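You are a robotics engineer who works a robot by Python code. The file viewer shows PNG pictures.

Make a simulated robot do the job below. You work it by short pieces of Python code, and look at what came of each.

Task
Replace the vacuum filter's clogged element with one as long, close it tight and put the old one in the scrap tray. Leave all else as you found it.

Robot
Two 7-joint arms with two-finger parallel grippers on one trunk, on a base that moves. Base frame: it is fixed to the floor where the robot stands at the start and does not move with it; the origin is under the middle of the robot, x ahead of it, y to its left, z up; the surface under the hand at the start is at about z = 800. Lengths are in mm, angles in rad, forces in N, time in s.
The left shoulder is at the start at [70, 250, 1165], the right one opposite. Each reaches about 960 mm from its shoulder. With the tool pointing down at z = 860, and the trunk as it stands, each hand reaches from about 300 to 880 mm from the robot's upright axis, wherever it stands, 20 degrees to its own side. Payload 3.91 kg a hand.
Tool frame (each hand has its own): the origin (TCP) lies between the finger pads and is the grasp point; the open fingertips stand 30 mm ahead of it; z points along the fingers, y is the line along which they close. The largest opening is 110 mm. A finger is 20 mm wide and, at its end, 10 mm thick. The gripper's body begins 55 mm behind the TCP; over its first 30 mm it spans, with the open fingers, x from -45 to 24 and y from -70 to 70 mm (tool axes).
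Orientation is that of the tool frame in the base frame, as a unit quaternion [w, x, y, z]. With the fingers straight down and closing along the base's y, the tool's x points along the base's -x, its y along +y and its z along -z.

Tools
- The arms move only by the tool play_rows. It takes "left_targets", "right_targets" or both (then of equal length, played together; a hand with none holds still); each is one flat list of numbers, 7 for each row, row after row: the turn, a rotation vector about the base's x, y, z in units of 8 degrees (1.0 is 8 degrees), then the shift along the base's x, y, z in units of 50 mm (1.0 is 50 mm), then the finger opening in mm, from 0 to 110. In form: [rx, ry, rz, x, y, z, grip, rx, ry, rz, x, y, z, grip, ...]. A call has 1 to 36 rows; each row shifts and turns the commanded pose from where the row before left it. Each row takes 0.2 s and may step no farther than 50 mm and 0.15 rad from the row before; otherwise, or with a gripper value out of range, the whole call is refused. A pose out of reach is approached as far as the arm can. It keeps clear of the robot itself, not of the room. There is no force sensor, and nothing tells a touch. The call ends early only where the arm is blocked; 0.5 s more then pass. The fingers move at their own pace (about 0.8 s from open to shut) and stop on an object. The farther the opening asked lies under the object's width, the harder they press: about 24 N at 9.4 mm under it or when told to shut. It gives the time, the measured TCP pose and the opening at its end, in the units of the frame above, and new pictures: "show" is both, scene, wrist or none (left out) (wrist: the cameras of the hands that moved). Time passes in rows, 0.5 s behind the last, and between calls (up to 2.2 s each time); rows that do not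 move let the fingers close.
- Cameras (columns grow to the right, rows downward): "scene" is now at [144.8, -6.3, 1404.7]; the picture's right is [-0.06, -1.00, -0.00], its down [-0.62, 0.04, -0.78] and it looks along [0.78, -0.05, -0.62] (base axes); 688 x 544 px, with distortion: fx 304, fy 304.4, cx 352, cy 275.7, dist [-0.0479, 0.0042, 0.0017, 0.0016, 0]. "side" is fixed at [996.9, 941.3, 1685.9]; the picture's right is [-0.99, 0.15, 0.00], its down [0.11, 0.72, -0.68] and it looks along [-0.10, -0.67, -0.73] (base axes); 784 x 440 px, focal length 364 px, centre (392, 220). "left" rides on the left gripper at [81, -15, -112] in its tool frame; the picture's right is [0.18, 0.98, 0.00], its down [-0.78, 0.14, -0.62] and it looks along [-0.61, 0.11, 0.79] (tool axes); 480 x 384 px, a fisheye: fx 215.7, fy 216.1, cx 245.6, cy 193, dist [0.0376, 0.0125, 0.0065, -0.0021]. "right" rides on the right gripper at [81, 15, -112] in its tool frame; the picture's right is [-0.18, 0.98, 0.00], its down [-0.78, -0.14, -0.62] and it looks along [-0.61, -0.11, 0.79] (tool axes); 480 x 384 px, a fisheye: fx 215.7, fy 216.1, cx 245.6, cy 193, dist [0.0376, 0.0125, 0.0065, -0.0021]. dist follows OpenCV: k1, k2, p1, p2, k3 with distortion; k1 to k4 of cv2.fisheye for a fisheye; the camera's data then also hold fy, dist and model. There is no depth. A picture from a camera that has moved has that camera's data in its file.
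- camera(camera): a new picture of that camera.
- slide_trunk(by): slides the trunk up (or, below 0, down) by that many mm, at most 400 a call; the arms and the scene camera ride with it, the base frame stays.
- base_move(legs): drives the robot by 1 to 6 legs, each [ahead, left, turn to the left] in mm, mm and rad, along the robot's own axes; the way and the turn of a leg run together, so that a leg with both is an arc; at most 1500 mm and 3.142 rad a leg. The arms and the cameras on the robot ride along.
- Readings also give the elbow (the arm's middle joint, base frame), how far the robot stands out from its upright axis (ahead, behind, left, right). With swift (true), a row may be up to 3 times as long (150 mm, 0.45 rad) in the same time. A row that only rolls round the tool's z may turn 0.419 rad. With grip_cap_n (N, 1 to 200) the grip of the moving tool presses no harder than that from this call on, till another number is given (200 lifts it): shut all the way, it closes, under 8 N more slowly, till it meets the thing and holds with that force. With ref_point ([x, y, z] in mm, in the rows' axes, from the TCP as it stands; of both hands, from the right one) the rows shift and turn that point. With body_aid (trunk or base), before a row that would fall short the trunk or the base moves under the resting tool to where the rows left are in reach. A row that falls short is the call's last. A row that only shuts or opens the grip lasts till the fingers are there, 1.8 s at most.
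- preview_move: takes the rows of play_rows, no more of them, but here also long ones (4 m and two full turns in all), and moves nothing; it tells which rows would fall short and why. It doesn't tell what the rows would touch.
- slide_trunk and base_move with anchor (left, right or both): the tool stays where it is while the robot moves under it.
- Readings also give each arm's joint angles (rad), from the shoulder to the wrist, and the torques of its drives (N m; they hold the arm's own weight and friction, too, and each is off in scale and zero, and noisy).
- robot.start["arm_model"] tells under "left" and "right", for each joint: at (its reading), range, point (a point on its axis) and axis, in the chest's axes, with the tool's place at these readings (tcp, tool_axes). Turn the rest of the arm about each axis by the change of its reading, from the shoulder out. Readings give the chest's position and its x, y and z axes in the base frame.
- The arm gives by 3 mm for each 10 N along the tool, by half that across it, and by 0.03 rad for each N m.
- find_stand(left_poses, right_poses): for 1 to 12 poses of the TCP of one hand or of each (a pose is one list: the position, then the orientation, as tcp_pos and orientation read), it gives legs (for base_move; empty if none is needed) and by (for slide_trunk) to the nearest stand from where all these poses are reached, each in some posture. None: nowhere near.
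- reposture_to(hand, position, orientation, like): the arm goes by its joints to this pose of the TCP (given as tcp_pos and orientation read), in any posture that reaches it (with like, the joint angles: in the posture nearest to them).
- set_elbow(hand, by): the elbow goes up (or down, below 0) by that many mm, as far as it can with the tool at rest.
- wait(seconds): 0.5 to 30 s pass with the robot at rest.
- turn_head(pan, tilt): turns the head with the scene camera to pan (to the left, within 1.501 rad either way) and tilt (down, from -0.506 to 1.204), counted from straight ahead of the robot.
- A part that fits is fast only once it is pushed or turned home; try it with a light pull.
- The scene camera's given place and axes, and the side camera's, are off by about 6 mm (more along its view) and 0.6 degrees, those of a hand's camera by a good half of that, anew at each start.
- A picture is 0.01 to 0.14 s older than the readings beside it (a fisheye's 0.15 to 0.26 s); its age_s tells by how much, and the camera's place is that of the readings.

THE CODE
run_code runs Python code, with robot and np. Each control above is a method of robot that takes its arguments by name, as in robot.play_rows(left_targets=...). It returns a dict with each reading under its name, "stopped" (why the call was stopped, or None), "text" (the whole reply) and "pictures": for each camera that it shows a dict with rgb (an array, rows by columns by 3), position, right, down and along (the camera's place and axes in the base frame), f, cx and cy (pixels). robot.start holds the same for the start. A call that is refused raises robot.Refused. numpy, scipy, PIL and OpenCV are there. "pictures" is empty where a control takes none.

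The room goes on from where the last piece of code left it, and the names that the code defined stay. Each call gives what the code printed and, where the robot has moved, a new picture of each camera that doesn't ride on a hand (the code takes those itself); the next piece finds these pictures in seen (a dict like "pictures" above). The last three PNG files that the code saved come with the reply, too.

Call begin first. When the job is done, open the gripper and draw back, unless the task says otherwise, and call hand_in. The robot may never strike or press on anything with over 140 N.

Request:
begin()

```text
The code runs in /workdir/runs/start0.
time_s: 0.0
left_tcp_pos: [564.2, 314.4, 1051.5]
left_orientation: [-0.001, -0.001, 1.0, 0.0]
left_width: 109.9
left_joint angles: [1.566, 0.986, -1.358, 1.829, -1.52, 1.772, -2.293]
left_joint torques: [21.3, 0.56, 9.42, -1.47, 0.07, 0.05, -0.1]
left_elbow: [304.3, 573.0, 1168.2]
right_tcp_pos: [434.0, -486.5, 1108.8]
right_orientation: [-0.001, 0.0, 1.0, 0.0]
right_width: 110.1
right_joint angles: [-0.049, 1.803, 0.262, 1.997, -1.272, 1.66, -2.665]
right_joint torques: [11.08, 20.11, 10.96, -2.86, -0.15, -0.25, -0.25]
right_elbow: [93.3, -636.8, 1259.7]
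trunk travel left (down, up): [-600.0, 340.0]
robot x, y, heading: [-0.8, -0.1, 0.001]
stands out: [620.0, 290.0, 651.0, 718.0]
chest position: [3.1, -0.9, 1165.0]
chest axes: [[1.0, 0.0, -0.003], [0.0, 1.0, 0.0005], [0.003, -0.0005, 1.0]]
head pan, tilt: [-0.061, 0.667]
at 0 s; pictures: scene, side
```

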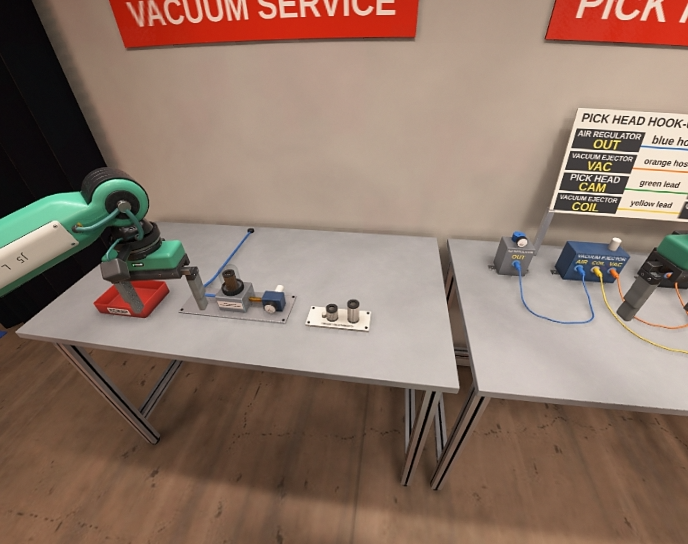

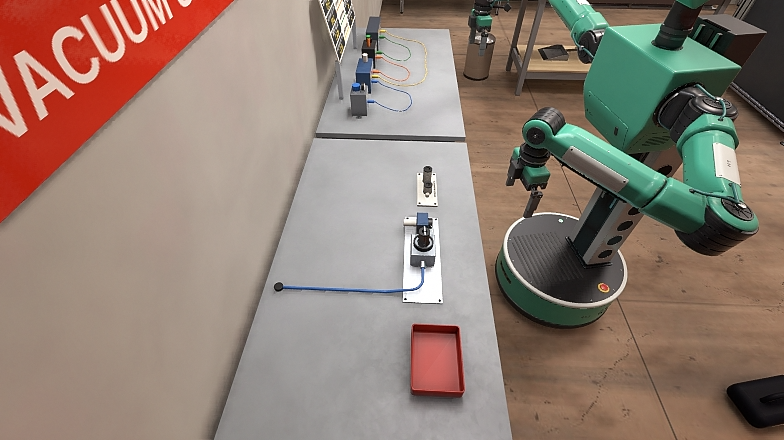

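```python
from PIL import Image
import cv2, json
print(robot.start.keys())
print(robot.start['arm_model'])
p=robot.start['pictures']
for k,v in p.items(): print(k,{a:b for a,b in v.items() if a!='rgb'})
def crop(pic,box,s,name):
    im=Image.fromarray(pic['rgb']).crop(box); im=im.resize((int(im.width*s),int(im.height*s)),Image.LANCZOS); im.save(name)
crop(p['scene'],(160,240,400,350),5,'a.png')
crop(p['side'],(370,150,480,320),5,'b.png')
r=robot.camera(camera='left'); print(r['text'])
Image.fromarray(r['pictures']['left']['rgb']).resize((960,768),Image.LANCZOS).save('c.png')
print({a:b for a,b in r['pictures']['left'].items() if a!='rgb'})
```

```text
dict_keys(['stopped', 'text', 'time_s', 'left_tcp_pos', 'left_orientation', 'left_width', 'left_joint angles', 'left_joint torques', 'left_elbow', 'right_tcp_pos', 'right_orientation', 'right_width', 'right_joint angles', 'right_joint torques', 'right_elbow', 'trunk travel left (down, up)', 'robot x, y, heading', 'stands out', 'chest position', 'chest axes', 'head pan, tilt', 'pictures', 'arm_model'])
{'left': {'at': [1.56539, 0.98611, -1.35734, 1.82823, -1.52105, 1.77203, -2.29336], 'range': [[-1.15192, 2.96706], [-0.40143, 2.56563], [-2.56563, 2.56563], [0.03491, 2.51327], [-2.86234, 2.86234], [-2.00713, 2.00713], [-3.00197, 3.00197]], 'point': [[66.5, 175.0, 0.4], [66.5, 250.6, 0.4], [132.8, 350.6, 0.2], [303.6, 573.3, 3.9], [395.2, 499.8, 29.1], [558.2, 315.2, 80.3], [558.5, 315.1, 25.3]], 'axis': [[0.0, -1.0, 0.0005], [0.0024, 0.0005, 1.0], [-0.552, -0.8339, 0.0017], [0.1743, -0.1174, -0.9777], [-0.648, 0.7339, -0.2037], [0.7492, 0.6623, 0.0031], [-0.0049, 0.0008, 1.0]], 'slides': [False, False, False, False, False, False, False], 'tcp': [559.1, 315.0, -109.7], 'tool_axes': [[-1.0, -0.0014, -0.0049], [-0.0014, 1.0, -0.0008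], [0.0049, -0.0008, -1.0]]}, 'right': {'at': [-0.04974, 1.80223, 0.26232, 1.99718, -1.27304, 1.66016, -2.66512], 'range': [[-1.15192, 2.96706], [-0.40143, 2.56563], [-2.56563, 2.56563], [0.03491, 2.51327], [-2.86234, 2.86234], [-2.00713, 2.00713], [-3.00197, 3.00197]], 'point': [[66.5, -173.8, 0.6], [66.5, -249.4, 0.7], [67.8, -366.2, 28.2], [90.3, -637.5, 96.6], [203.4, -600.7, 113.6], [425.9, -485.7, 137.1], [426.2, -485.8, 82.1]], 'axis': [[0.0, -1.0, 0.0005], [-0.9989, 0.0, 0.0467], [0.0107, -0.9732, 0.2295], [-0.2151, 0.2219, 0.951], [0.8846, 0.4568, 0.0935], [-0.4586, 0.8886, -0.0027], [0.005, -0.0005, -1.0]], 'slides': [False, False, False, False, False, False, False], 'tcp': [426.9, -485.8, -52.9], 'tool_axes': [[-1.0, 0.0001, -0.005], [0.0001, 1.0, -0.0005], [0.005, -0.0005, -1.0]]}}
scene {'position': array([ 144.8,   -6.3, 1404.7]), 'right': array([-6.170e-02, -9.981e-01, -3.000e-04]), 'down': array([-0.6193,  0.0385, -0.7842]), 'along': array([ 0.7827, -0.0482, -0.6205]), 'f': 304.0, 'cx': 352.0, 'cy': 275.7, 'fy': 304.4, 'dist': array([-0.0479,  0.0042,  0.0017,  0.0016,  0.    ]), 'model': 'radial', 'age_s': 0.021}
right {'position': array([ 353.1, -472.3, 1220.4]), 'right': array([ 1.779e-01,  9.841e-01, -2.000e-04]), 'down': array([ 0.7765, -0.1403,  0.6143]), 'along': array([ 0.6045, -0.1094, -0.7891]), 'f': 215.7, 'cx': 245.6, 'cy': 193.0, 'fy': 216.1, 'dist': array([ 0.0376,  0.0125,  0.0065, -0.0021]), 'model': 'fisheye', 'age_s': 0.239}
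left {'position': array([ 485.9,  299.9, 1163.4]), 'right': array([-1.796e-01,  9.837e-01,  8.000e-04]), 'down': array([0.7758, 0.1412, 0.6149]), 'along': array([ 0.6049,  0.1111, -0.7886]), 'f': 215.7, 'cx': 245.6, 'cy': 193.0, 'fy': 216.1, 'dist': array([ 0.0376,  0.0125,  0.0065, -0.0021]), 'model': 'fisheye', 'age_s': 0.19}
side {'position': array([ 996.9,  941.3, 1685.9]), 'right': array([-0.9882,  0.1533,  0.    ]), 'down': array([ 0.112 ,  0.7221, -0.6826]), 'along': array([-0.1046, -0.6746, -0.7308]), 'f': 364.4, 'cx': 392.0, 'cy': 220.0, 'age_s': 0.016}
taken
{'position': array([ 485.9,  299.9, 1163.4]), 'right': array([-1.796e-01,  9.837e-01,  8.000e-04]), 'down': array([0.7758, 0.1412, 0.6149]), 'along': array([ 0.6049,  0.1111, -0.7886]), 'f': 215.7, 'cx': 245.6, 'cy': 193.0, 'fy': 216.1, 'dist': array([ 0.0376,  0.0125,  0.0065, -0.0021]), 'model': 'fisheye', 'age_s': 0.19}
at 0 s; pictures: a.png, b.png, c.png
```

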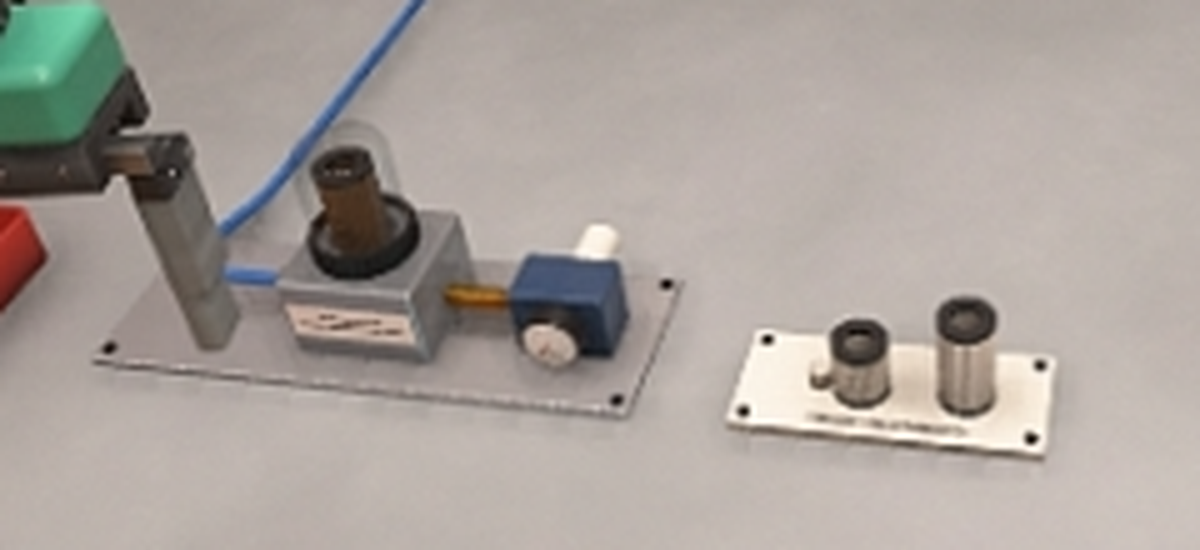

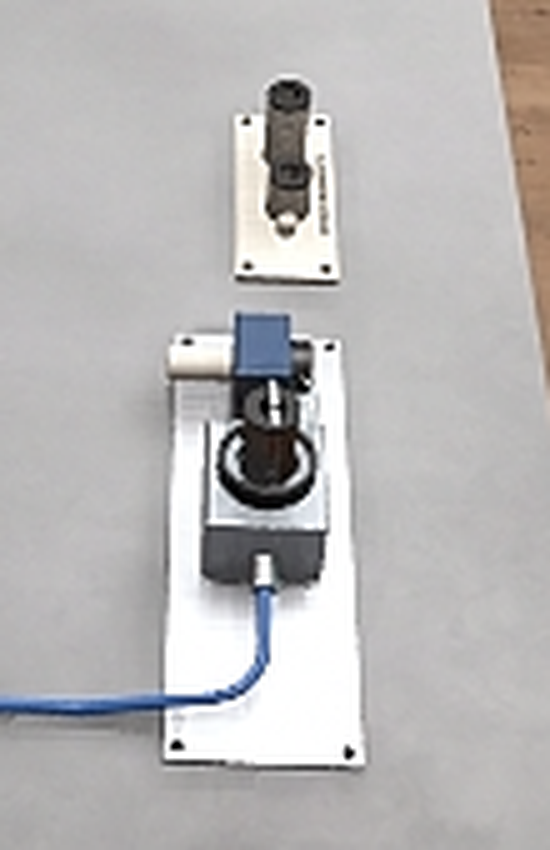

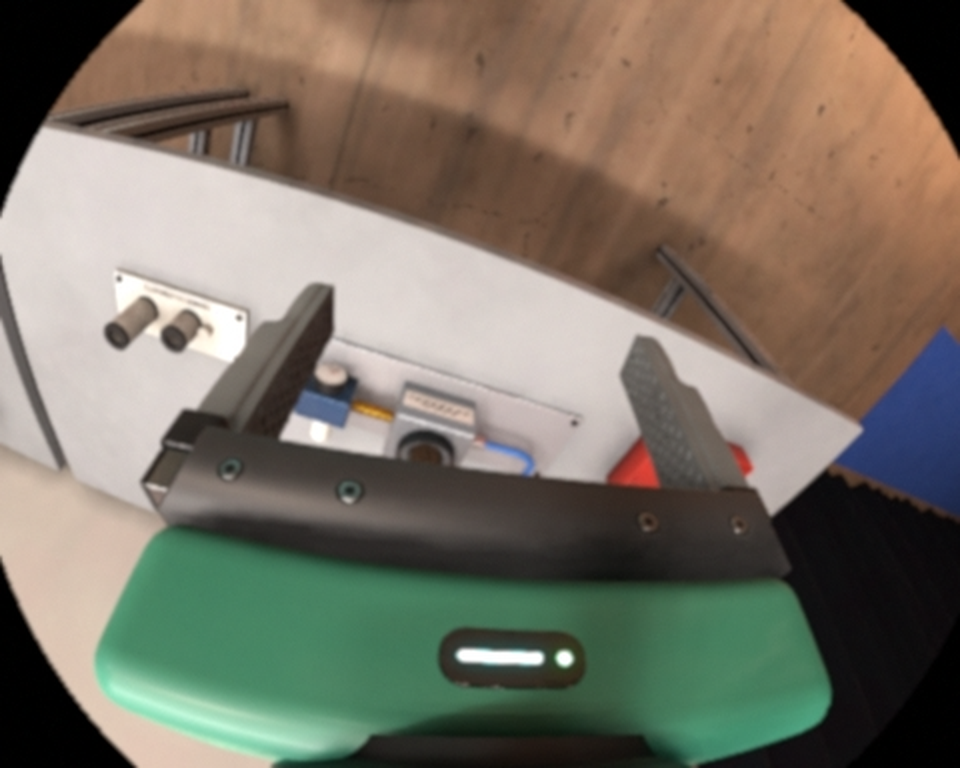

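```python
from scipy.spatial.transform import Rotation as Rot
def ray(pic,u,v):
    K=np.array([[pic['f'],0,pic['cx']],[0,pic.get('fy',pic['f']),pic['cy']],[0,0,1.]])
    pt=np.array([[[u,v]]],float)
    m=pic.get('model')
    if m=='fisheye': x,y=cv2.fisheye.undistortPoints(pt,K,np.array(pic['dist'],float)).ravel()
    elif m=='radial': x,y=cv2.undistortPoints(pt,K,np.array(pic['dist'],float)).ravel()
    else: x,y=(u-pic['cx'])/pic['f'],(v-pic['cy'])/pic['f']
    d=pic['right']*x+pic['down']*y+pic['along']
    return np.array(pic['position'],float),d/np.linalg.norm(d)
def proj(pic,P):
    P=np.atleast_2d(np.array(P,float))-pic['position']
    c=np.stack([P@pic['right'],P@pic['down'],P@pic['along']],1)
    K=np.array([[pic['f'],0,pic['cx']],[0,pic.get('fy',pic['f']),pic['cy']],[0,0,1.]])
    m=pic.get('model')
    if m=='fisheye': o=cv2.fisheye.projectPoints(c[None],np.zeros(3),np.zeros(3),K,np.array(pic['dist'],float))[0]
    else: o=cv2.projectPoints(c,np.zeros(3),np.zeros(3),K,np.array(pic.get('dist',np.zeros(5)),float))[0]
    return o.reshape(-1,2)
def onz(pic,u,v,z):
    o,d=ray(pic,u,v); return o+d*(z-o[2])/d[2]
def tri(obs):
    A=np.zeros((3,3));b=np.zeros(3);rs=[ray(*o) for o in obs]
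    for o,d in rs:
        M=np.eye(3)-np.outer(d,d);A+=M;b+=M@o
    X=np.linalg.solve(A,b)
    return X.round(1),[round(float(np.linalg.norm(np.cross(X-o,d))),1) for o,d in rs]
np.set_printoptions(suppress=True,precision=3,linewidth=160)
S=p['scene'];D=p['side']
def sc(x,y): return (S,160+x/5-.4,240+y/5-.4)
def sd(x,y): return (D,370+x/5-.4,150+y/5-.4)
print('el top',tri([sc(342,165),sd(270,408)]))
print('long top',tri([sc(966,318),sd(288,96)]))
print('short top',tri([sc(860,340),sd(292,172)]))
print('plate screw',tri([sc(109,347),sd(349,752)]),tri([sc(616,400),sd(329,346)]),tri([sc(666,284),sd(187,342)]))
print('plate2 screw',tri([sc(742,411),sd(327,268)]),tri([sc(1031,438),sd(320,122)]),tri([sc(767,339),sd(247,266)]),tri([sc(1040,365),sd(246,121)]))
for uv in [(412,325),(460,325),(464,393),(411,391)]: print(onz(D,*uv,830))
for uv in [(467,143),(510,435)]: print(onz(D,*uv,800))
```

```text
el top (array([803.4, 285. , 911.6]), [2.0, 2.0])
long top (array([716.5, -44.4, 862.3]), [1.4, 1.4])
short top (array([724.9,  11.5, 841. ]), [0.9, 0.9])
plate screw (array([786.4, 443.2, 800.2]), [1.1, 1.1]) (array([726.3, 144.9, 803.1]), [1.7, 1.7]) (array([818.9, 126.3, 802.6]), [1.5, 1.5])
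plate2 screw (array([711.4,  75.6, 806.2]), [1.8, 1.8]) (array([681.1, -76.2, 807.9]), [1.3, 1.3]) (array([765.6,  64.5, 805.9]), [1.5, 1.5]) (array([735.1, -86.6, 806.8]), [1.6, 1.6])
[880.104 518.543 830.   ]
[759.982 537.177 830.   ]
[796.747 696.675 830.   ]
[912.568 674.421 830.   ]
[ 495.992 -260.364  800.   ]
[716.707 785.844 800.   ]
at 0 s; pictures: none, as the robot has not moved
```

```python
r=robot.base_move(legs=[[130,120,0],[0,0,-0.2]]); print(r['text'])
r=robot.turn_head(pan=0.35,tilt=0.8); print(r['text'])
```

```text
time_s: 2.4
left_tcp_pos: [748.3, 312.0, 1051.0]
left_orientation: [-0.002, 0.102, 0.995, 0.0]
left_width: 109.9
left_joint angles: [1.566, 0.986, -1.358, 1.827, -1.52, 1.773, -2.293]
left_joint torques: [21.21, 1.03, 9.8, -0.85, 0.14, -0.07, -0.03]
left_elbow: [548.3, 617.0, 1167.6]
right_tcp_pos: [455.2, -446.0, 1108.1]
right_orientation: [-0.001, 0.103, 0.995, 0.0]
right_width: 110.1
right_joint angles: [-0.051, 1.803, 0.262, 1.997, -1.272, 1.66, -2.665]
right_joint torques: [11.2, 19.92, 10.91, -2.83, -0.18, -0.16, -0.19]
right_elbow: [92.6, -525.4, 1261.6]
trunk travel left (down, up): [-600.0, 340.0]
robot x, y, heading: [130.2, 118.2, -0.205]
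stands out: [621.0, 290.0, 651.0, 717.0]
chest position: [133.9, 118.6, 1163.8]
chest axes: [[0.9789, -0.2045, -0.0032], [0.2045, 0.9789, -0.0002], [0.0032, -0.0005, 1.0]]
head pan, tilt: [-0.061, 0.667]
time_s: 3.7
left_tcp_pos: [747.7, 310.8, 1052.6]
left_orientation: [-0.001, 0.102, 0.995, 0.0]
left_width: 109.9
left_joint angles: [1.566, 0.986, -1.358, 1.827, -1.52, 1.773, -2.293]
left_joint torques: [21.96, 0.46, 9.99, -0.98, 0.03, 0.08, -0.08]
left_elbow: [547.8, 618.9, 1168.2]
right_tcp_pos: [455.2, -446.5, 1107.8]
right_orientation: [-0.001, 0.103, 0.995, 0.001]
right_width: 110.1
right_joint angles: [-0.051, 1.803, 0.262, 1.997, -1.272, 1.66, -2.665]
right_joint torques: [11.4, 19.73, 11.16, -3.36, -0.15, -0.26, -0.23]
right_elbow: [92.5, -524.7, 1259.3]
trunk travel left (down, up): [-600.0, 340.0]
robot x, y, heading: [130.2, 118.2, -0.205]
stands out: [621.0, 290.0, 650.0, 718.0]
chest position: [133.5, 117.3, 1164.7]
chest axes: [[0.979, -0.2038, -0.003], [0.2038, 0.979, 0.0005], [0.0028, -0.0011, 1.0]]
head pan, tilt: [0.349, 0.801]
at 4 s; pictures: scene, side
```

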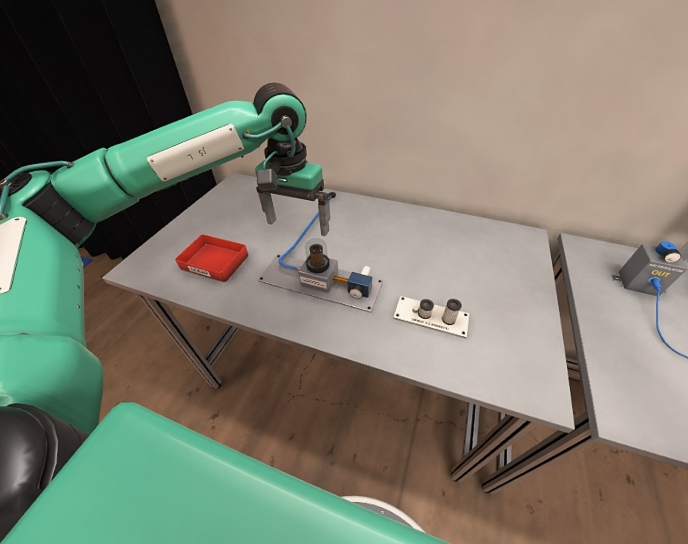

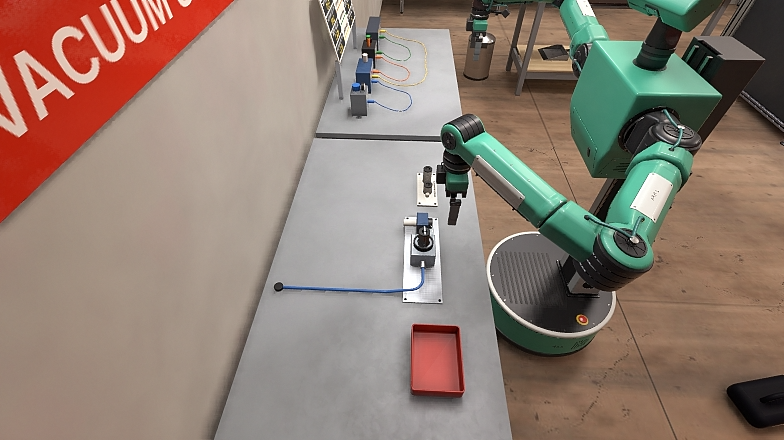

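```python
YAW=-0.2
ex=np.array([np.cos(YAW),np.sin(YAW),0]);ey=np.array([-np.sin(YAW),np.cos(YAW),0]);ez=np.array([0,0,1.])
F=np.array([803.,285.,0])
def T(a,b,z): return F+a*ex+b*ey+z*ez
def toT(P): P=np.array(P)-F; return np.array([P@ex,P@ey,P[2]]).round(1)
def q2R(q): return Rot.from_quat([q[1],q[2],q[3],q[0]])
def R2q(R): x,y,z,w=R.as_quat(); return [w,x,y,z]
DOWN=Rot.from_matrix(np.diag([-1.,1,-1]))
def ori(yaw=0,tilt=0):
    # yaw (deg) relative to table, tilt (deg) fingers pointing away from camera side
    return Rot.from_euler('z',YAW+np.radians(yaw))*Rot.from_euler('y',-np.radians(tilt))*DOWN
last=r
cmd={'left':[np.array(r['left_tcp_pos']),q2R(r['left_orientation']),110.],'right':[np.array(r['right_tcp_pos']),q2R(r['right_orientation']),110.]}
def status(r,h='left'):
    R=q2R(r[h+'_orientation']); e=(R*cmd[h][1].inv()).as_rotvec()
    print('t',r['time_s'],'stop',r['stopped'],h,'T',toT(r[h+'_tcp_pos']),'err',(np.array(r[h+'_tcp_pos'])-cmd[h][0]).round(1),'rerr',np.degrees(e).round(1),'w',r[h+'_width'],'\n   q',r[h+'_joint angles'],'tq',r[h+'_joint torques'])
def mkrows(P,R,g,h,step,rstep):
    P0,R0,g0=cmd[h]
    d=P-P0; rv=(R*R0.inv()).as_rotvec()
    n=int(max(1,np.ceil(np.linalg.norm(d)/step),np.ceil(np.linalg.norm(rv)/rstep)))
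    return [list(rv/n/np.radians(8))+list(d/n/50)+[g] for i in range(n)]
def play(rows,h='left',**kw):
    global last
    for i in range(0,len(rows),36):
        ch=rows[i:i+36]
        r=robot.play_rows(**{h+'_targets':[float(x) for row in ch for x in row]},**kw); last=r
        for row in ch:
            cmd[h][1]=Rot.from_rotvec(np.array(row[:3])*np.radians(8))*cmd[h][1]
            cmd[h][0]=cmd[h][0]+np.array(row[3:6])*50; cmd[h][2]=row[6]
        if r['stopped']:
            status(r,h); print(r['text'])
            cmd[h][0]=np.array(r[h+'_tcp_pos']);cmd[h][1]=q2R(r[h+'_orientation'])
            raise RuntimeError('stopped '+str(r['stopped']))
    status(r,h); return r
def move(P=None,R=None,g=None,h='left',step=30,rstep=0.12,**kw):
    P=cmd[h][0] if P is None else np.array(P,float); R=cmd[h][1] if R is None else R; g=cmd[h][2] if g is None else g
    return play(mkrows(P,R,g,h,step,rstep),h,**kw)
PICS={}
def snap(name,cam='left',box=None,s=2):
    pic=robot.camera(camera=cam)['pictures'][cam]; PICS[name]=pic
    crop(pic,box or (0,0,pic['rgb'].shape[1],pic['rgb'].shape[0]),s,name+'.png'); return pic
S2=seen['scene']
crop(S2,(240,220,490,350),5,'a.png')
move(T(-110,0,980),ori(0,25))
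move(T(-90,0,865),ori(0,25),step=20)
robot.wait(seconds=0.5)
pic=snap('l1')
crop(pic,(170,90,330,240),6,'b.png')
```

```text
t 5.6 stop None left T [-110.1    0.4  980.6] err [0.  0.4 0.6] rerr [ 0.2  0.  -0. ] w 109.9 
   q [1.391, 1.189, -1.4, 2.262, -2.007, 1.412, -2.049] tq [17.14, 3.74, 8.85, -0.44, -0.33, -0.25, -0.13]
t 7.3 stop None left T [-90.6   0.4 866.7] err [-0.5  0.5  1.7] rerr [ 0.2  0.  -0. ] w 109.9 
   q [1.21, 1.129, -1.524, 2.142, -2.255, 1.216, -2.005] tq [16.73, 5.69, 8.93, 1.89, -0.4, -0.1, -0.06]
at 8 s; pictures: scene, side, a.png, l1.png, b.png
```

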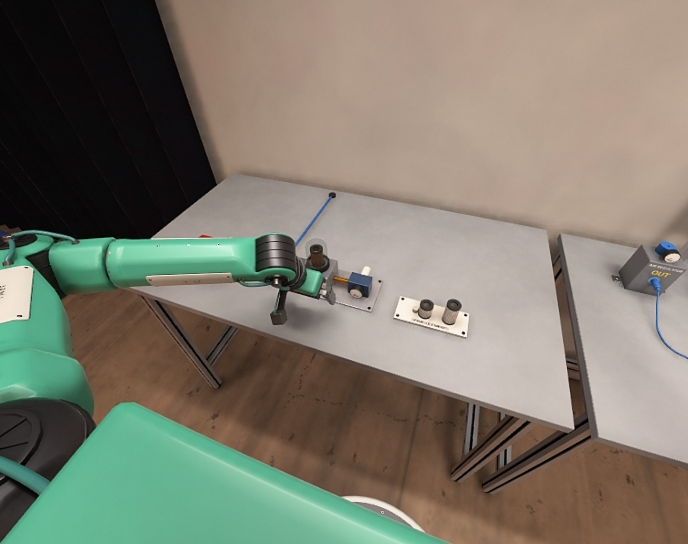

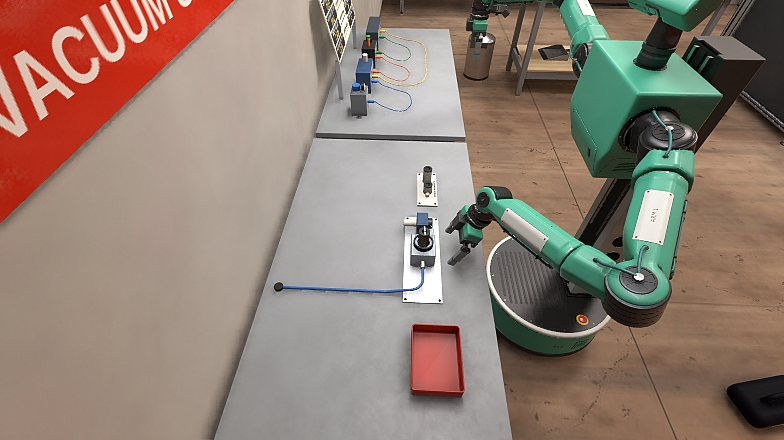

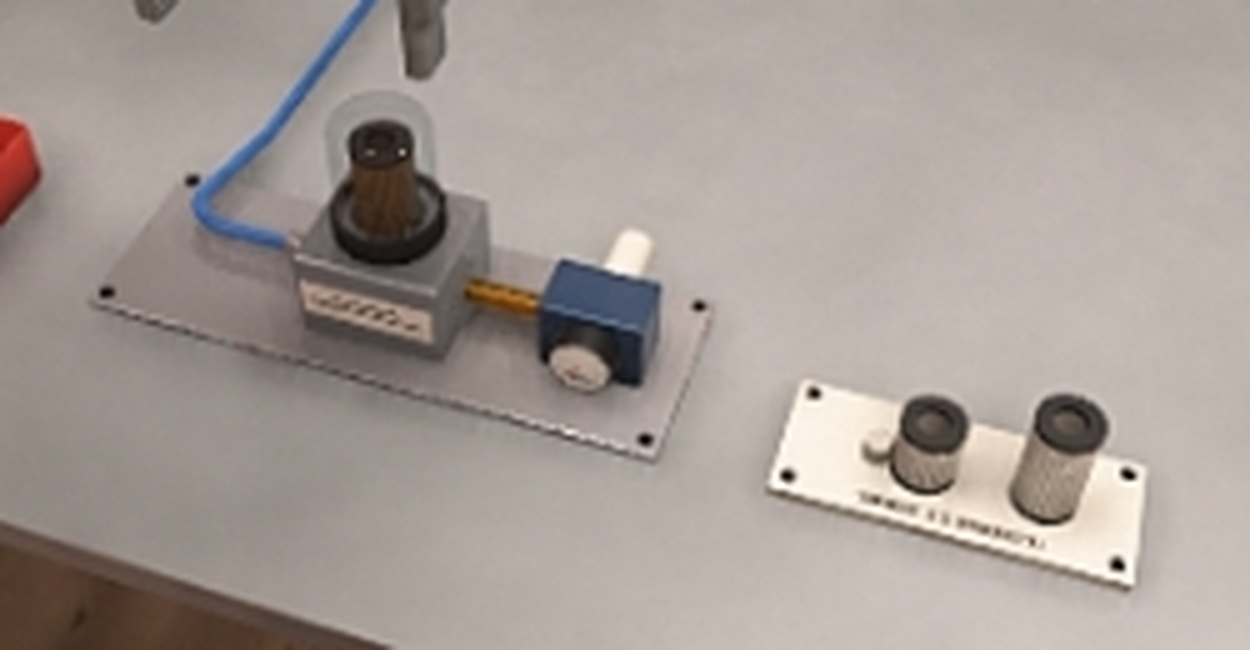

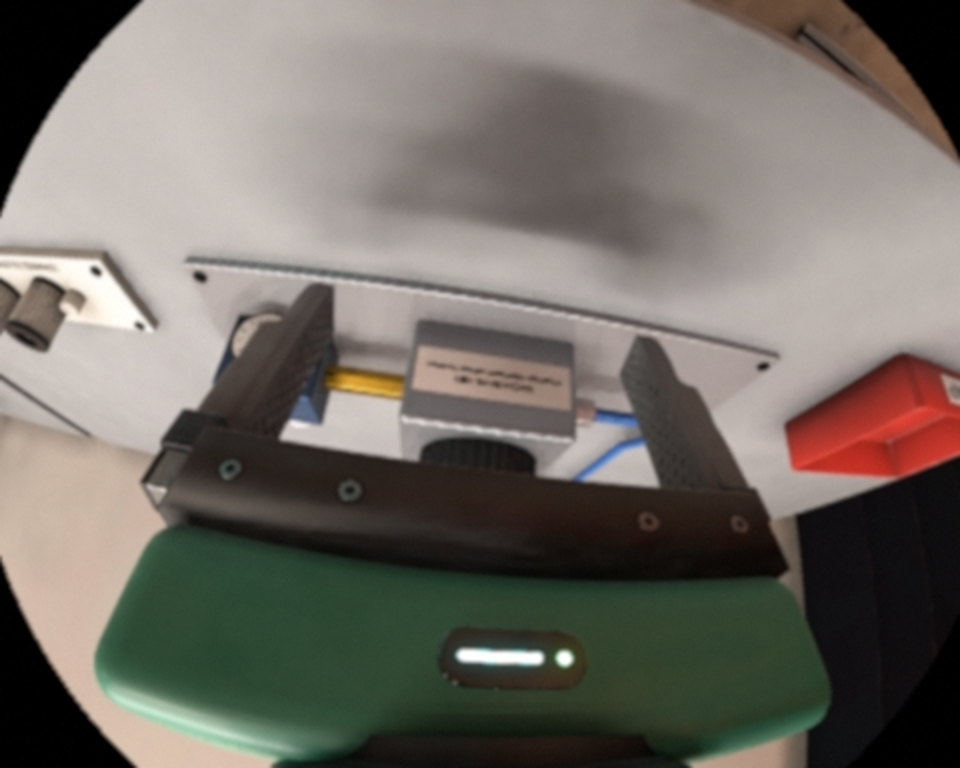

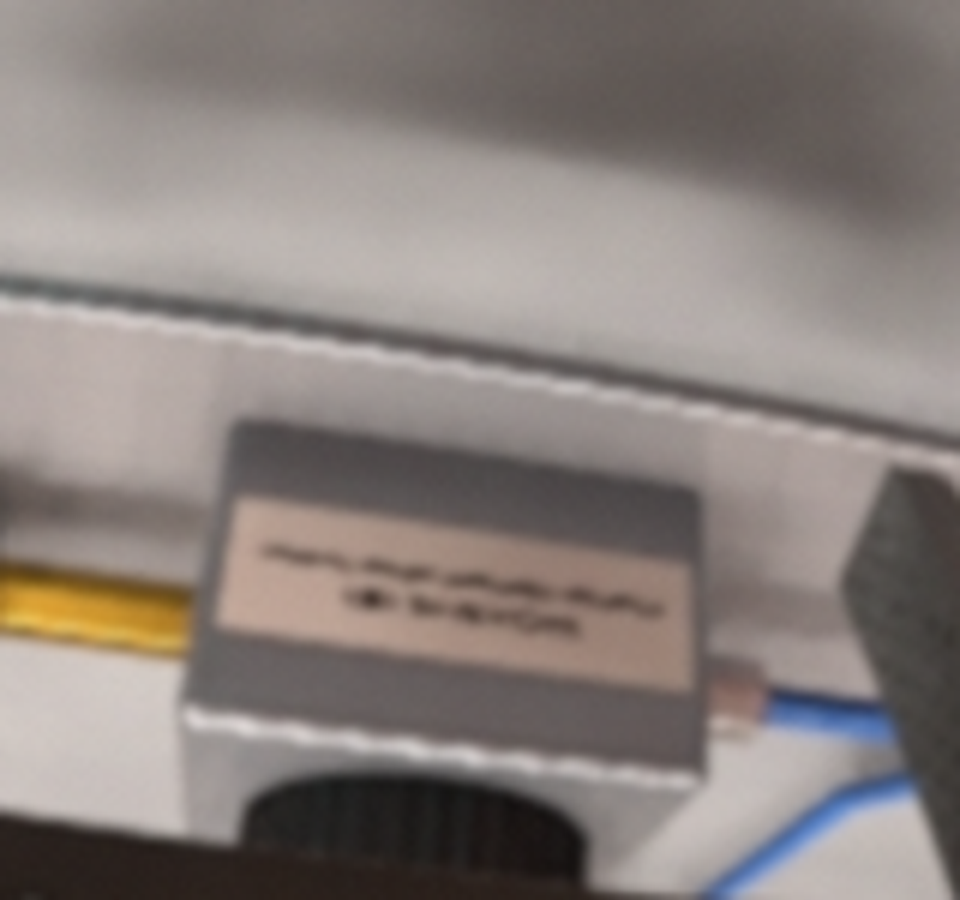

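```python
def rect(pic,O,U,V,w,h,res=0.1):
    # O centre, U right, V down
    xs=np.arange(-w/2,w/2,res);ys=np.arange(-h/2,h/2,res)
    X,Y=np.meshgrid(xs,ys);P=O+X[...,None]*U+Y[...,None]*V
    uv=proj(pic,P.reshape(-1,3)).reshape(X.shape+(2,)).astype(np.float32)
    return cv2.remap(pic['rgb'],uv[...,0],uv[...,1],cv2.INTER_CUBIC)
l1=PICS['l1']
for n,uv,z in [('blk bot R',(170+235/6-.4,90+422/6-.4),803),('blk bot L',(170+697/6-.4,90+490/6-.4),803),('screw R',(99.5,137.5),803),('screw L',(381,183),803)]:
    print(n,toT(onz(l1,*uv,z)))
def s2(x,y): return (S2,240+x/5-.4,220+y/5-.4)
print(toT(tri([s2(381,143),sc(342,165),sd(270,408)])[0]))
print('top corner',[ (toT(x[0]),x[1]) for x in [tri([(l1,170+187/6-.4,90+712/6-.4),s2(434,292),sd(325,422)]),tri([(l1,170+704/6-.4,90+778/6-.4),s2(296,262),sd(328,530)])]])
move(T(-75,0,850),ori(0,45),step=15)
robot.wait(seconds=0.5)
pic=snap('l2')
im=rect(pic,T(-35,0,826),-ey,-ez,100,60); Image.fromarray(im).save('b.png')
```

```text
blk bot R [-24.9 -31.5 803. ]
blk bot L [-25.7  51.4 803. ]
screw R [ -42.1 -152.3  803. ]
screw L [-38.  173.1 803. ]
[  0.6   0.7 912.1]
top corner [(array([-34.6, -34.7, 860.3]), [5.1, 4.1, 2.0]), (array([-35.3,  42.4, 858.1]), [7.0, 6.9, 1.4])]
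t 8.9 stop None left T [-77.2  -0.2 850.9] err [-2.2  0.2  0.9] rerr [ 0.2  0.1 -0. ] w 109.9 
   q [1.056, 1.152, -1.536, 2.19, -2.8, 1.072, -1.754] tq [15.48, 7.79, 7.76, 2.79, -0.7, -0.1, -0.09]
at 9 s; pictures: scene, side, l2.png, b.png
```

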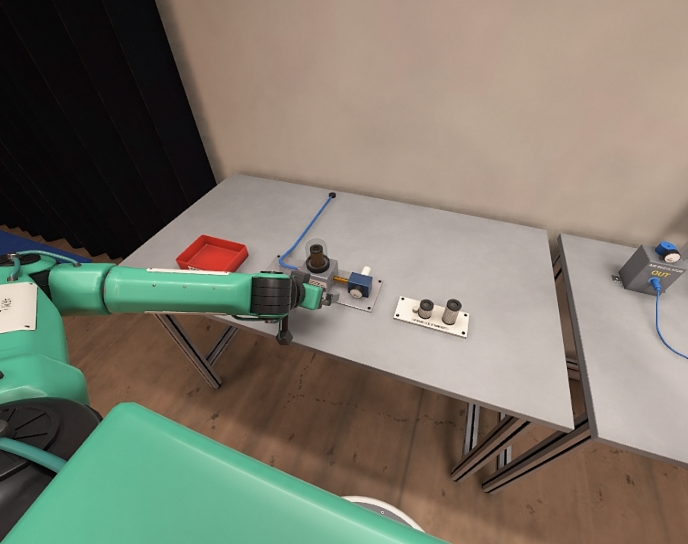

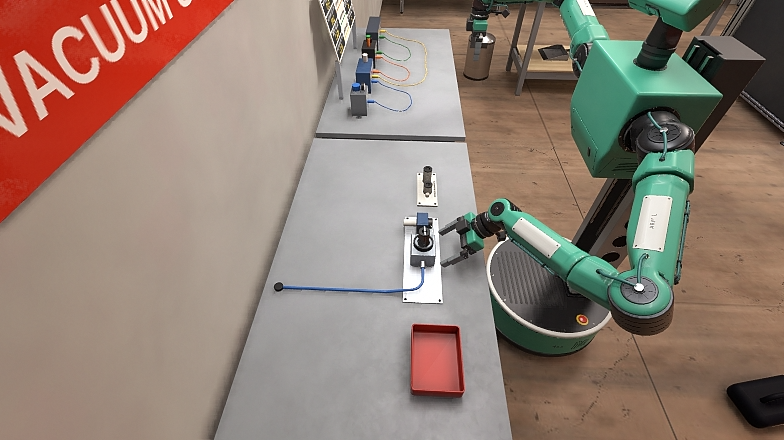

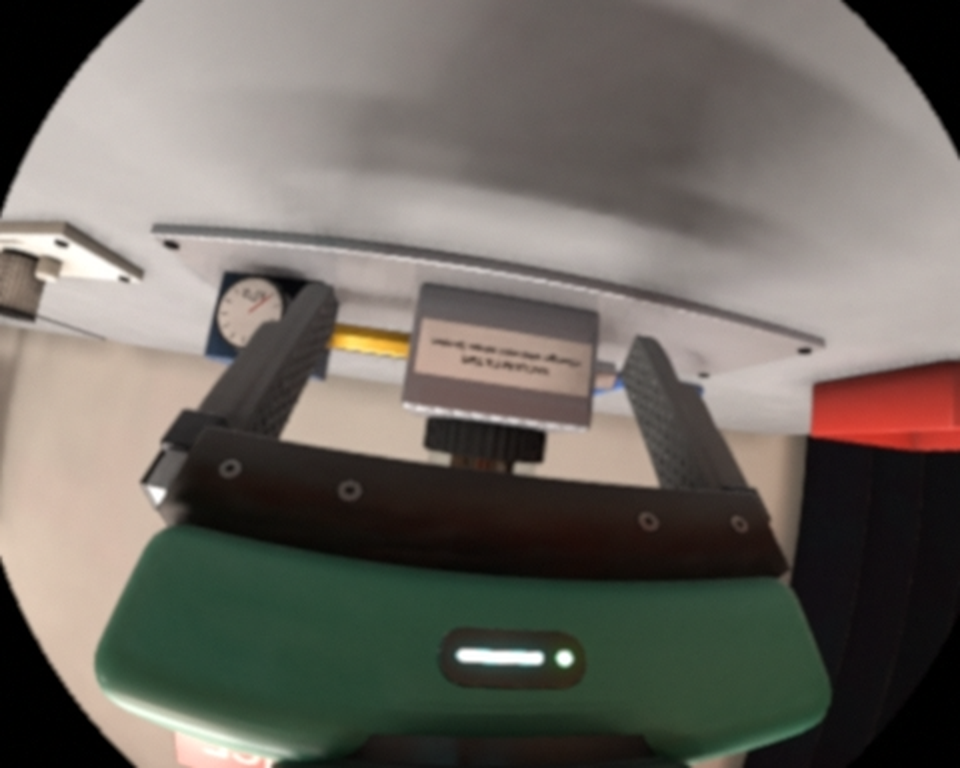

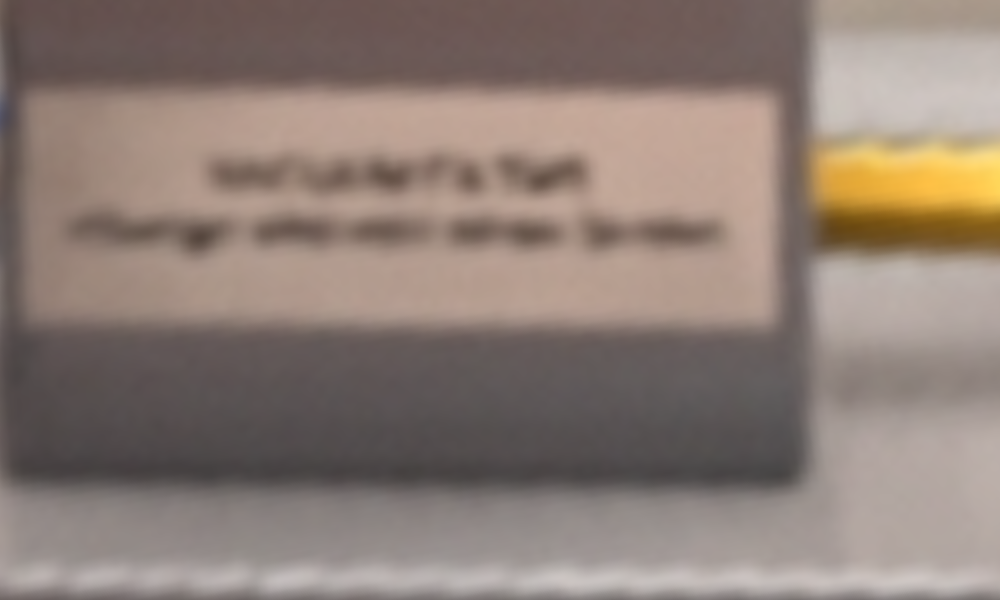

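```python
move(T(-80,5,945),ori(0,35),step=25)
robot.wait(seconds=0.5)
pic=snap('l3')
im=rect(pic,T(8,8,890),-ey,-ez,120,130,0.125); Image.fromarray(im).save('b.png')
move(T(-70,-285,890),ori(0,35),step=30)
robot.wait(seconds=0.5)
pic=snap('l4')
```

```text
t 11.1 stop None left T [-81.4   4.5 945.7] err [-1.5 -0.2  0.7] rerr [ 0.2 -0.3 -0. ] w 109.9 
   q [1.271, 1.192, -1.428, 2.243, -2.299, 1.25, -1.99] tq [15.82, 4.65, 8.62, 0.88, -0.56, -0.33, -0.1]
t 14.5 stop None left T [ -70.7 -285.3  890. ] err [-0.8 -0.2 -0. ] rerr [ 0.1  0.  -0.1] w 109.9 
   q [1.244, 0.396, -1.545, 1.984, -2.501, 1.602, -1.576] tq [24.14, 1.07, 9.07, 2.47, -0.52, -0.04, -0.07]
at 15 s; pictures: scene, side, l3.png, b.png, l4.png
```

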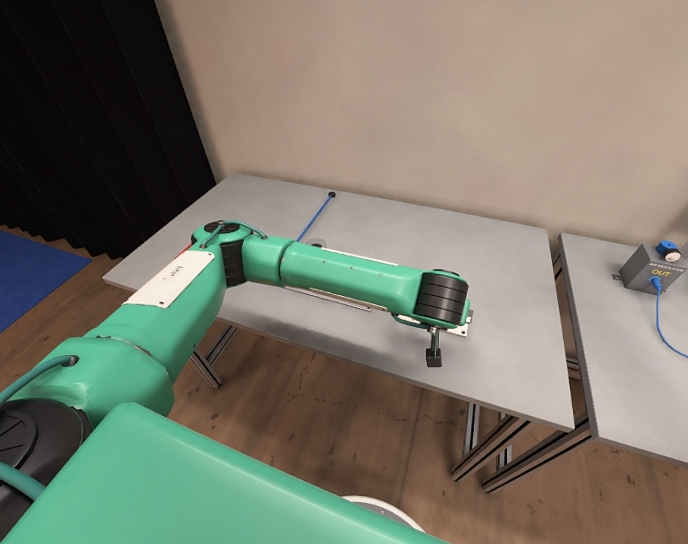

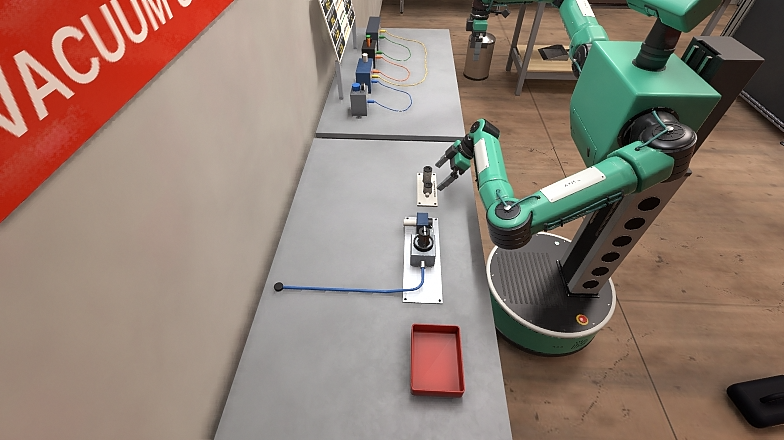

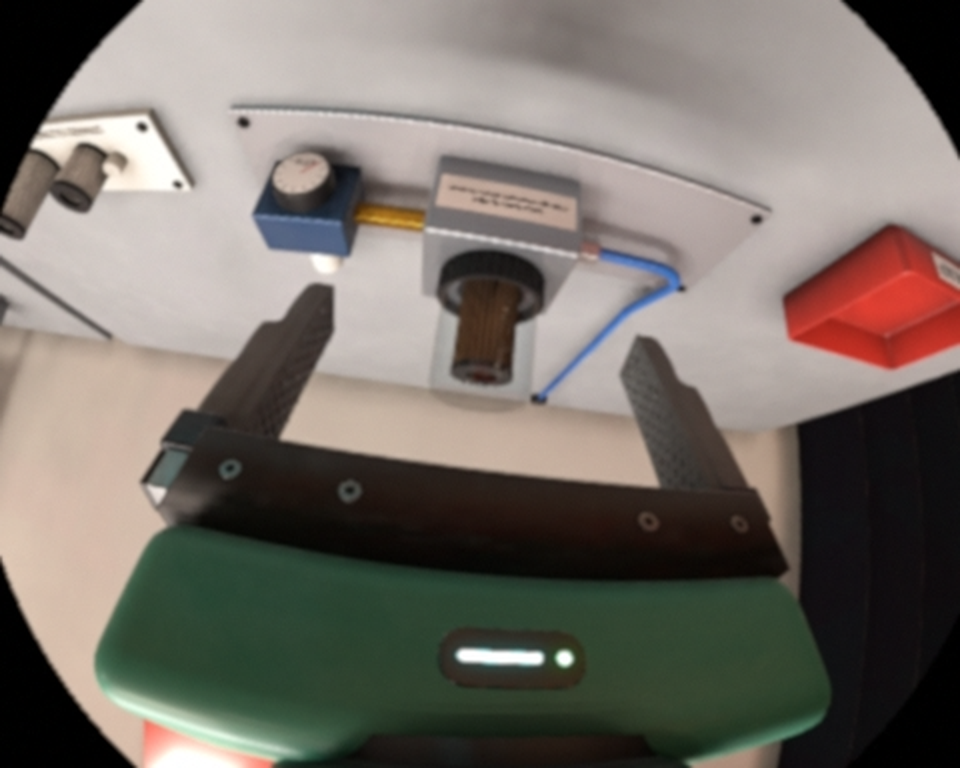

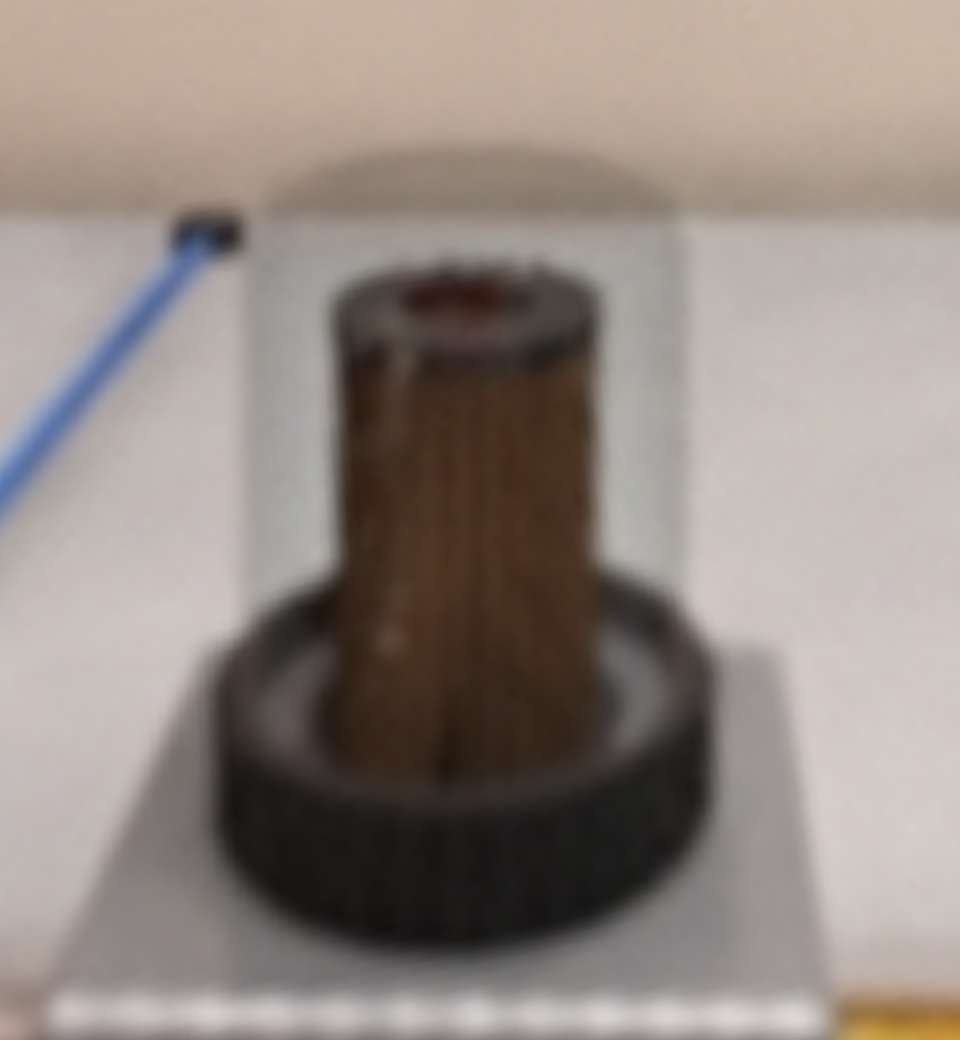

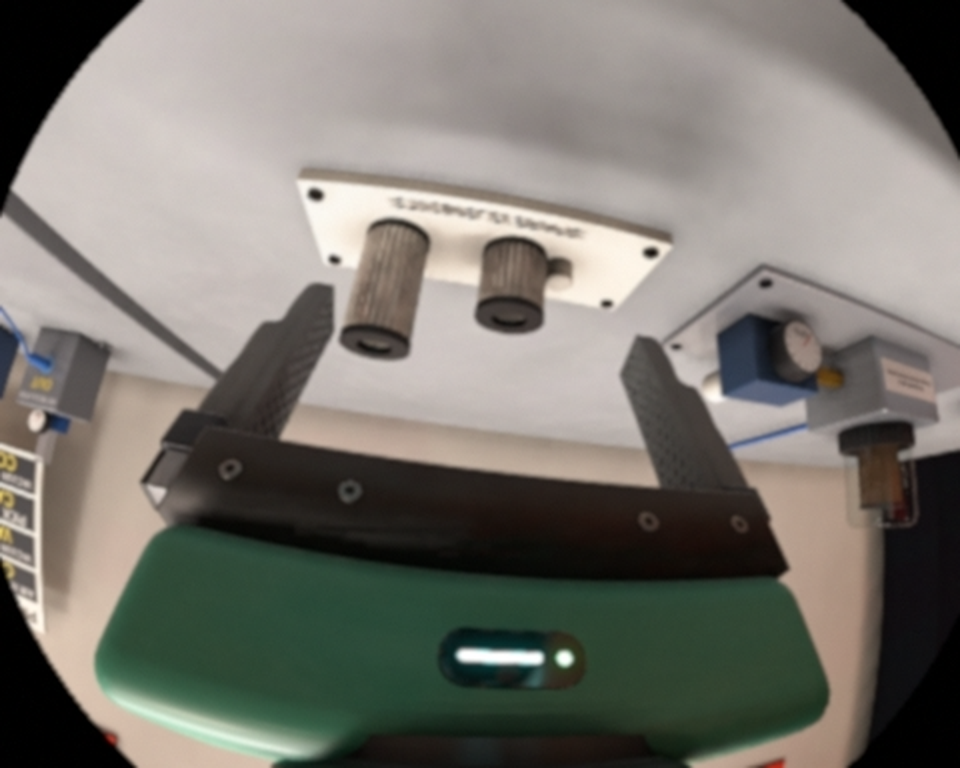

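```python
def snap(name,cam='left',box=None,s=2,save=True):
    rr=robot.camera(camera=cam); pic=rr['pictures'][cam]; PICS[name]=pic
    pic['tcp']=(np.array(last['left_tcp_pos']),q2R(last['left_orientation'])); pic['cmd']=(cmd['left'][0].copy(),cmd['left'][1])
    if save: crop(pic,box or (0,0,pic['rgb'].shape[1],pic['rgb'].shape[0]),s,name+'.png')
    return pic
def settle(t=0.5):
    global last
    last=robot.wait(seconds=t); return last
move(T(-40,-285,950),ori(0,15))
move(T(10,-290,925),ori(0,0)); settle(); snap('s0',save=False)
move(T(10,-290,925),ori(90,0),rstep=0.3); settle(); snap('s90',save=False)
move(T(10,-290,925),ori(179,0),rstep=0.3); settle(); snap('s180',save=False)
move(T(10,-290,985))
move(T(8,10,985),step=40); settle(); snap('f180',save=False)
move(R=ori(90,0),rstep=0.3); settle(); snap('f90',save=False)
move(R=ori(0,0),rstep=0.3); settle(); snap('f0',save=False)
def sheet(names,box,s,fn):
    ims=[Image.fromarray(PICS[n]['rgb']).crop(box) for n in names]
    ims=[np.array(i.resize((int(i.width*s),int(i.height*s)),Image.LANCZOS)) for i in ims]
    Image.fromarray(np.vstack(ims)).save(fn)
sheet(['s0','s90','s180'],(60,40,420,230),2.5,'a.png');sheet(['f0','f90','f180'],(60,20,420,230),2.5,'b.png')
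```

```text
t 16.6 stop None left T [ -41.4 -285.4  948.8] err [-1.5 -0.1 -1.2] rerr [ 0.2 -0.   0. ] w 109.9 
   q [1.34, 0.356, -1.372, 1.772, -2.023, 1.672, -1.792] tq [25.64, 0.58, 9.77, 1.28, -0.25, 0.03, -0.06]
t 17.8 stop None left T [   8.8 -290.2  922.8] err [-1.2  0.  -2.2] rerr [ 0.   0.3 -0. ] w 109.9 
   q [1.332, 0.258, -1.342, 1.414, -1.824, 1.693, -2.025] tq [28.93, 0.62, 9.18, 1.63, 0.03, -0.07, -0.03]
t 19.8 stop None left T [  10.1 -289.7  925.1] err [0.2 0.3 0.1] rerr [0.3 0.4 0.2] w 109.9 
   q [1.251, 0.232, -1.22, 1.408, -1.925, 1.78, -0.478] tq [28.28, -0.14, 8.57, 2.42, -0.02, -0.06, -0.12]
t 22.0 stop None left T [   9.2 -289.4  924.3] err [-0.7  0.7 -0.7] rerr [0.1 0.2 0.2] w 109.9 
   q [1.243, 0.234, -1.21, 1.412, -1.939, 1.784, 1.073] tq [29.15, -0.85, 9.09, 2.26, -0.01, 0.13, -0.15]
t 23.3 stop None left T [   9.2 -287.5  983.5] err [-0.3  2.6 -1.5] rerr [0.1 0.2 0.1] w 109.9 
   q [1.4, 0.253, -1.286, 1.422, -1.775, 1.78, 1.112] tq [28.78, 0.39, 9.28, 0.59, 0.05, -0.09, -0.15]
t 25.4 stop None left T [  6.7  10.3 982.9] err [-1.2  0.6 -2.1] rerr [ 0.   0.2 -0.1] w 109.9 
   q [1.398, 0.859, -1.283, 1.616, -1.677, 1.731, 0.719] tq [25.12, 2.88, 9.65, 0.56, -0.01, 0.11, -0.06]
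t 27.6 stop None left T [  6.7  10.5 985.1] err [-1.1  0.8  0.1] rerr [-0.1  0.2 -0.1] w 109.9 
   q [1.415, 0.862, -1.304, 1.614, -1.665, 1.719, -0.836] tq [24.82, 2.98, 9.81, 0.25, 0.07, 0.0, -0.04]
t 29.7 stop None left T [  7.8  11.7 984.7] err [ 0.2  1.7 -0.3] rerr [-0.2  0.3 -0.1] w 109.9 
   q [1.445, 0.869, -1.346, 1.613, -1.644, 1.7, -2.409] tq [24.81, 1.86, 9.5, -0.31, 0.05, 0.03, -0.12]
at 30 s; pictures: scene, side, a.png, b.png
```

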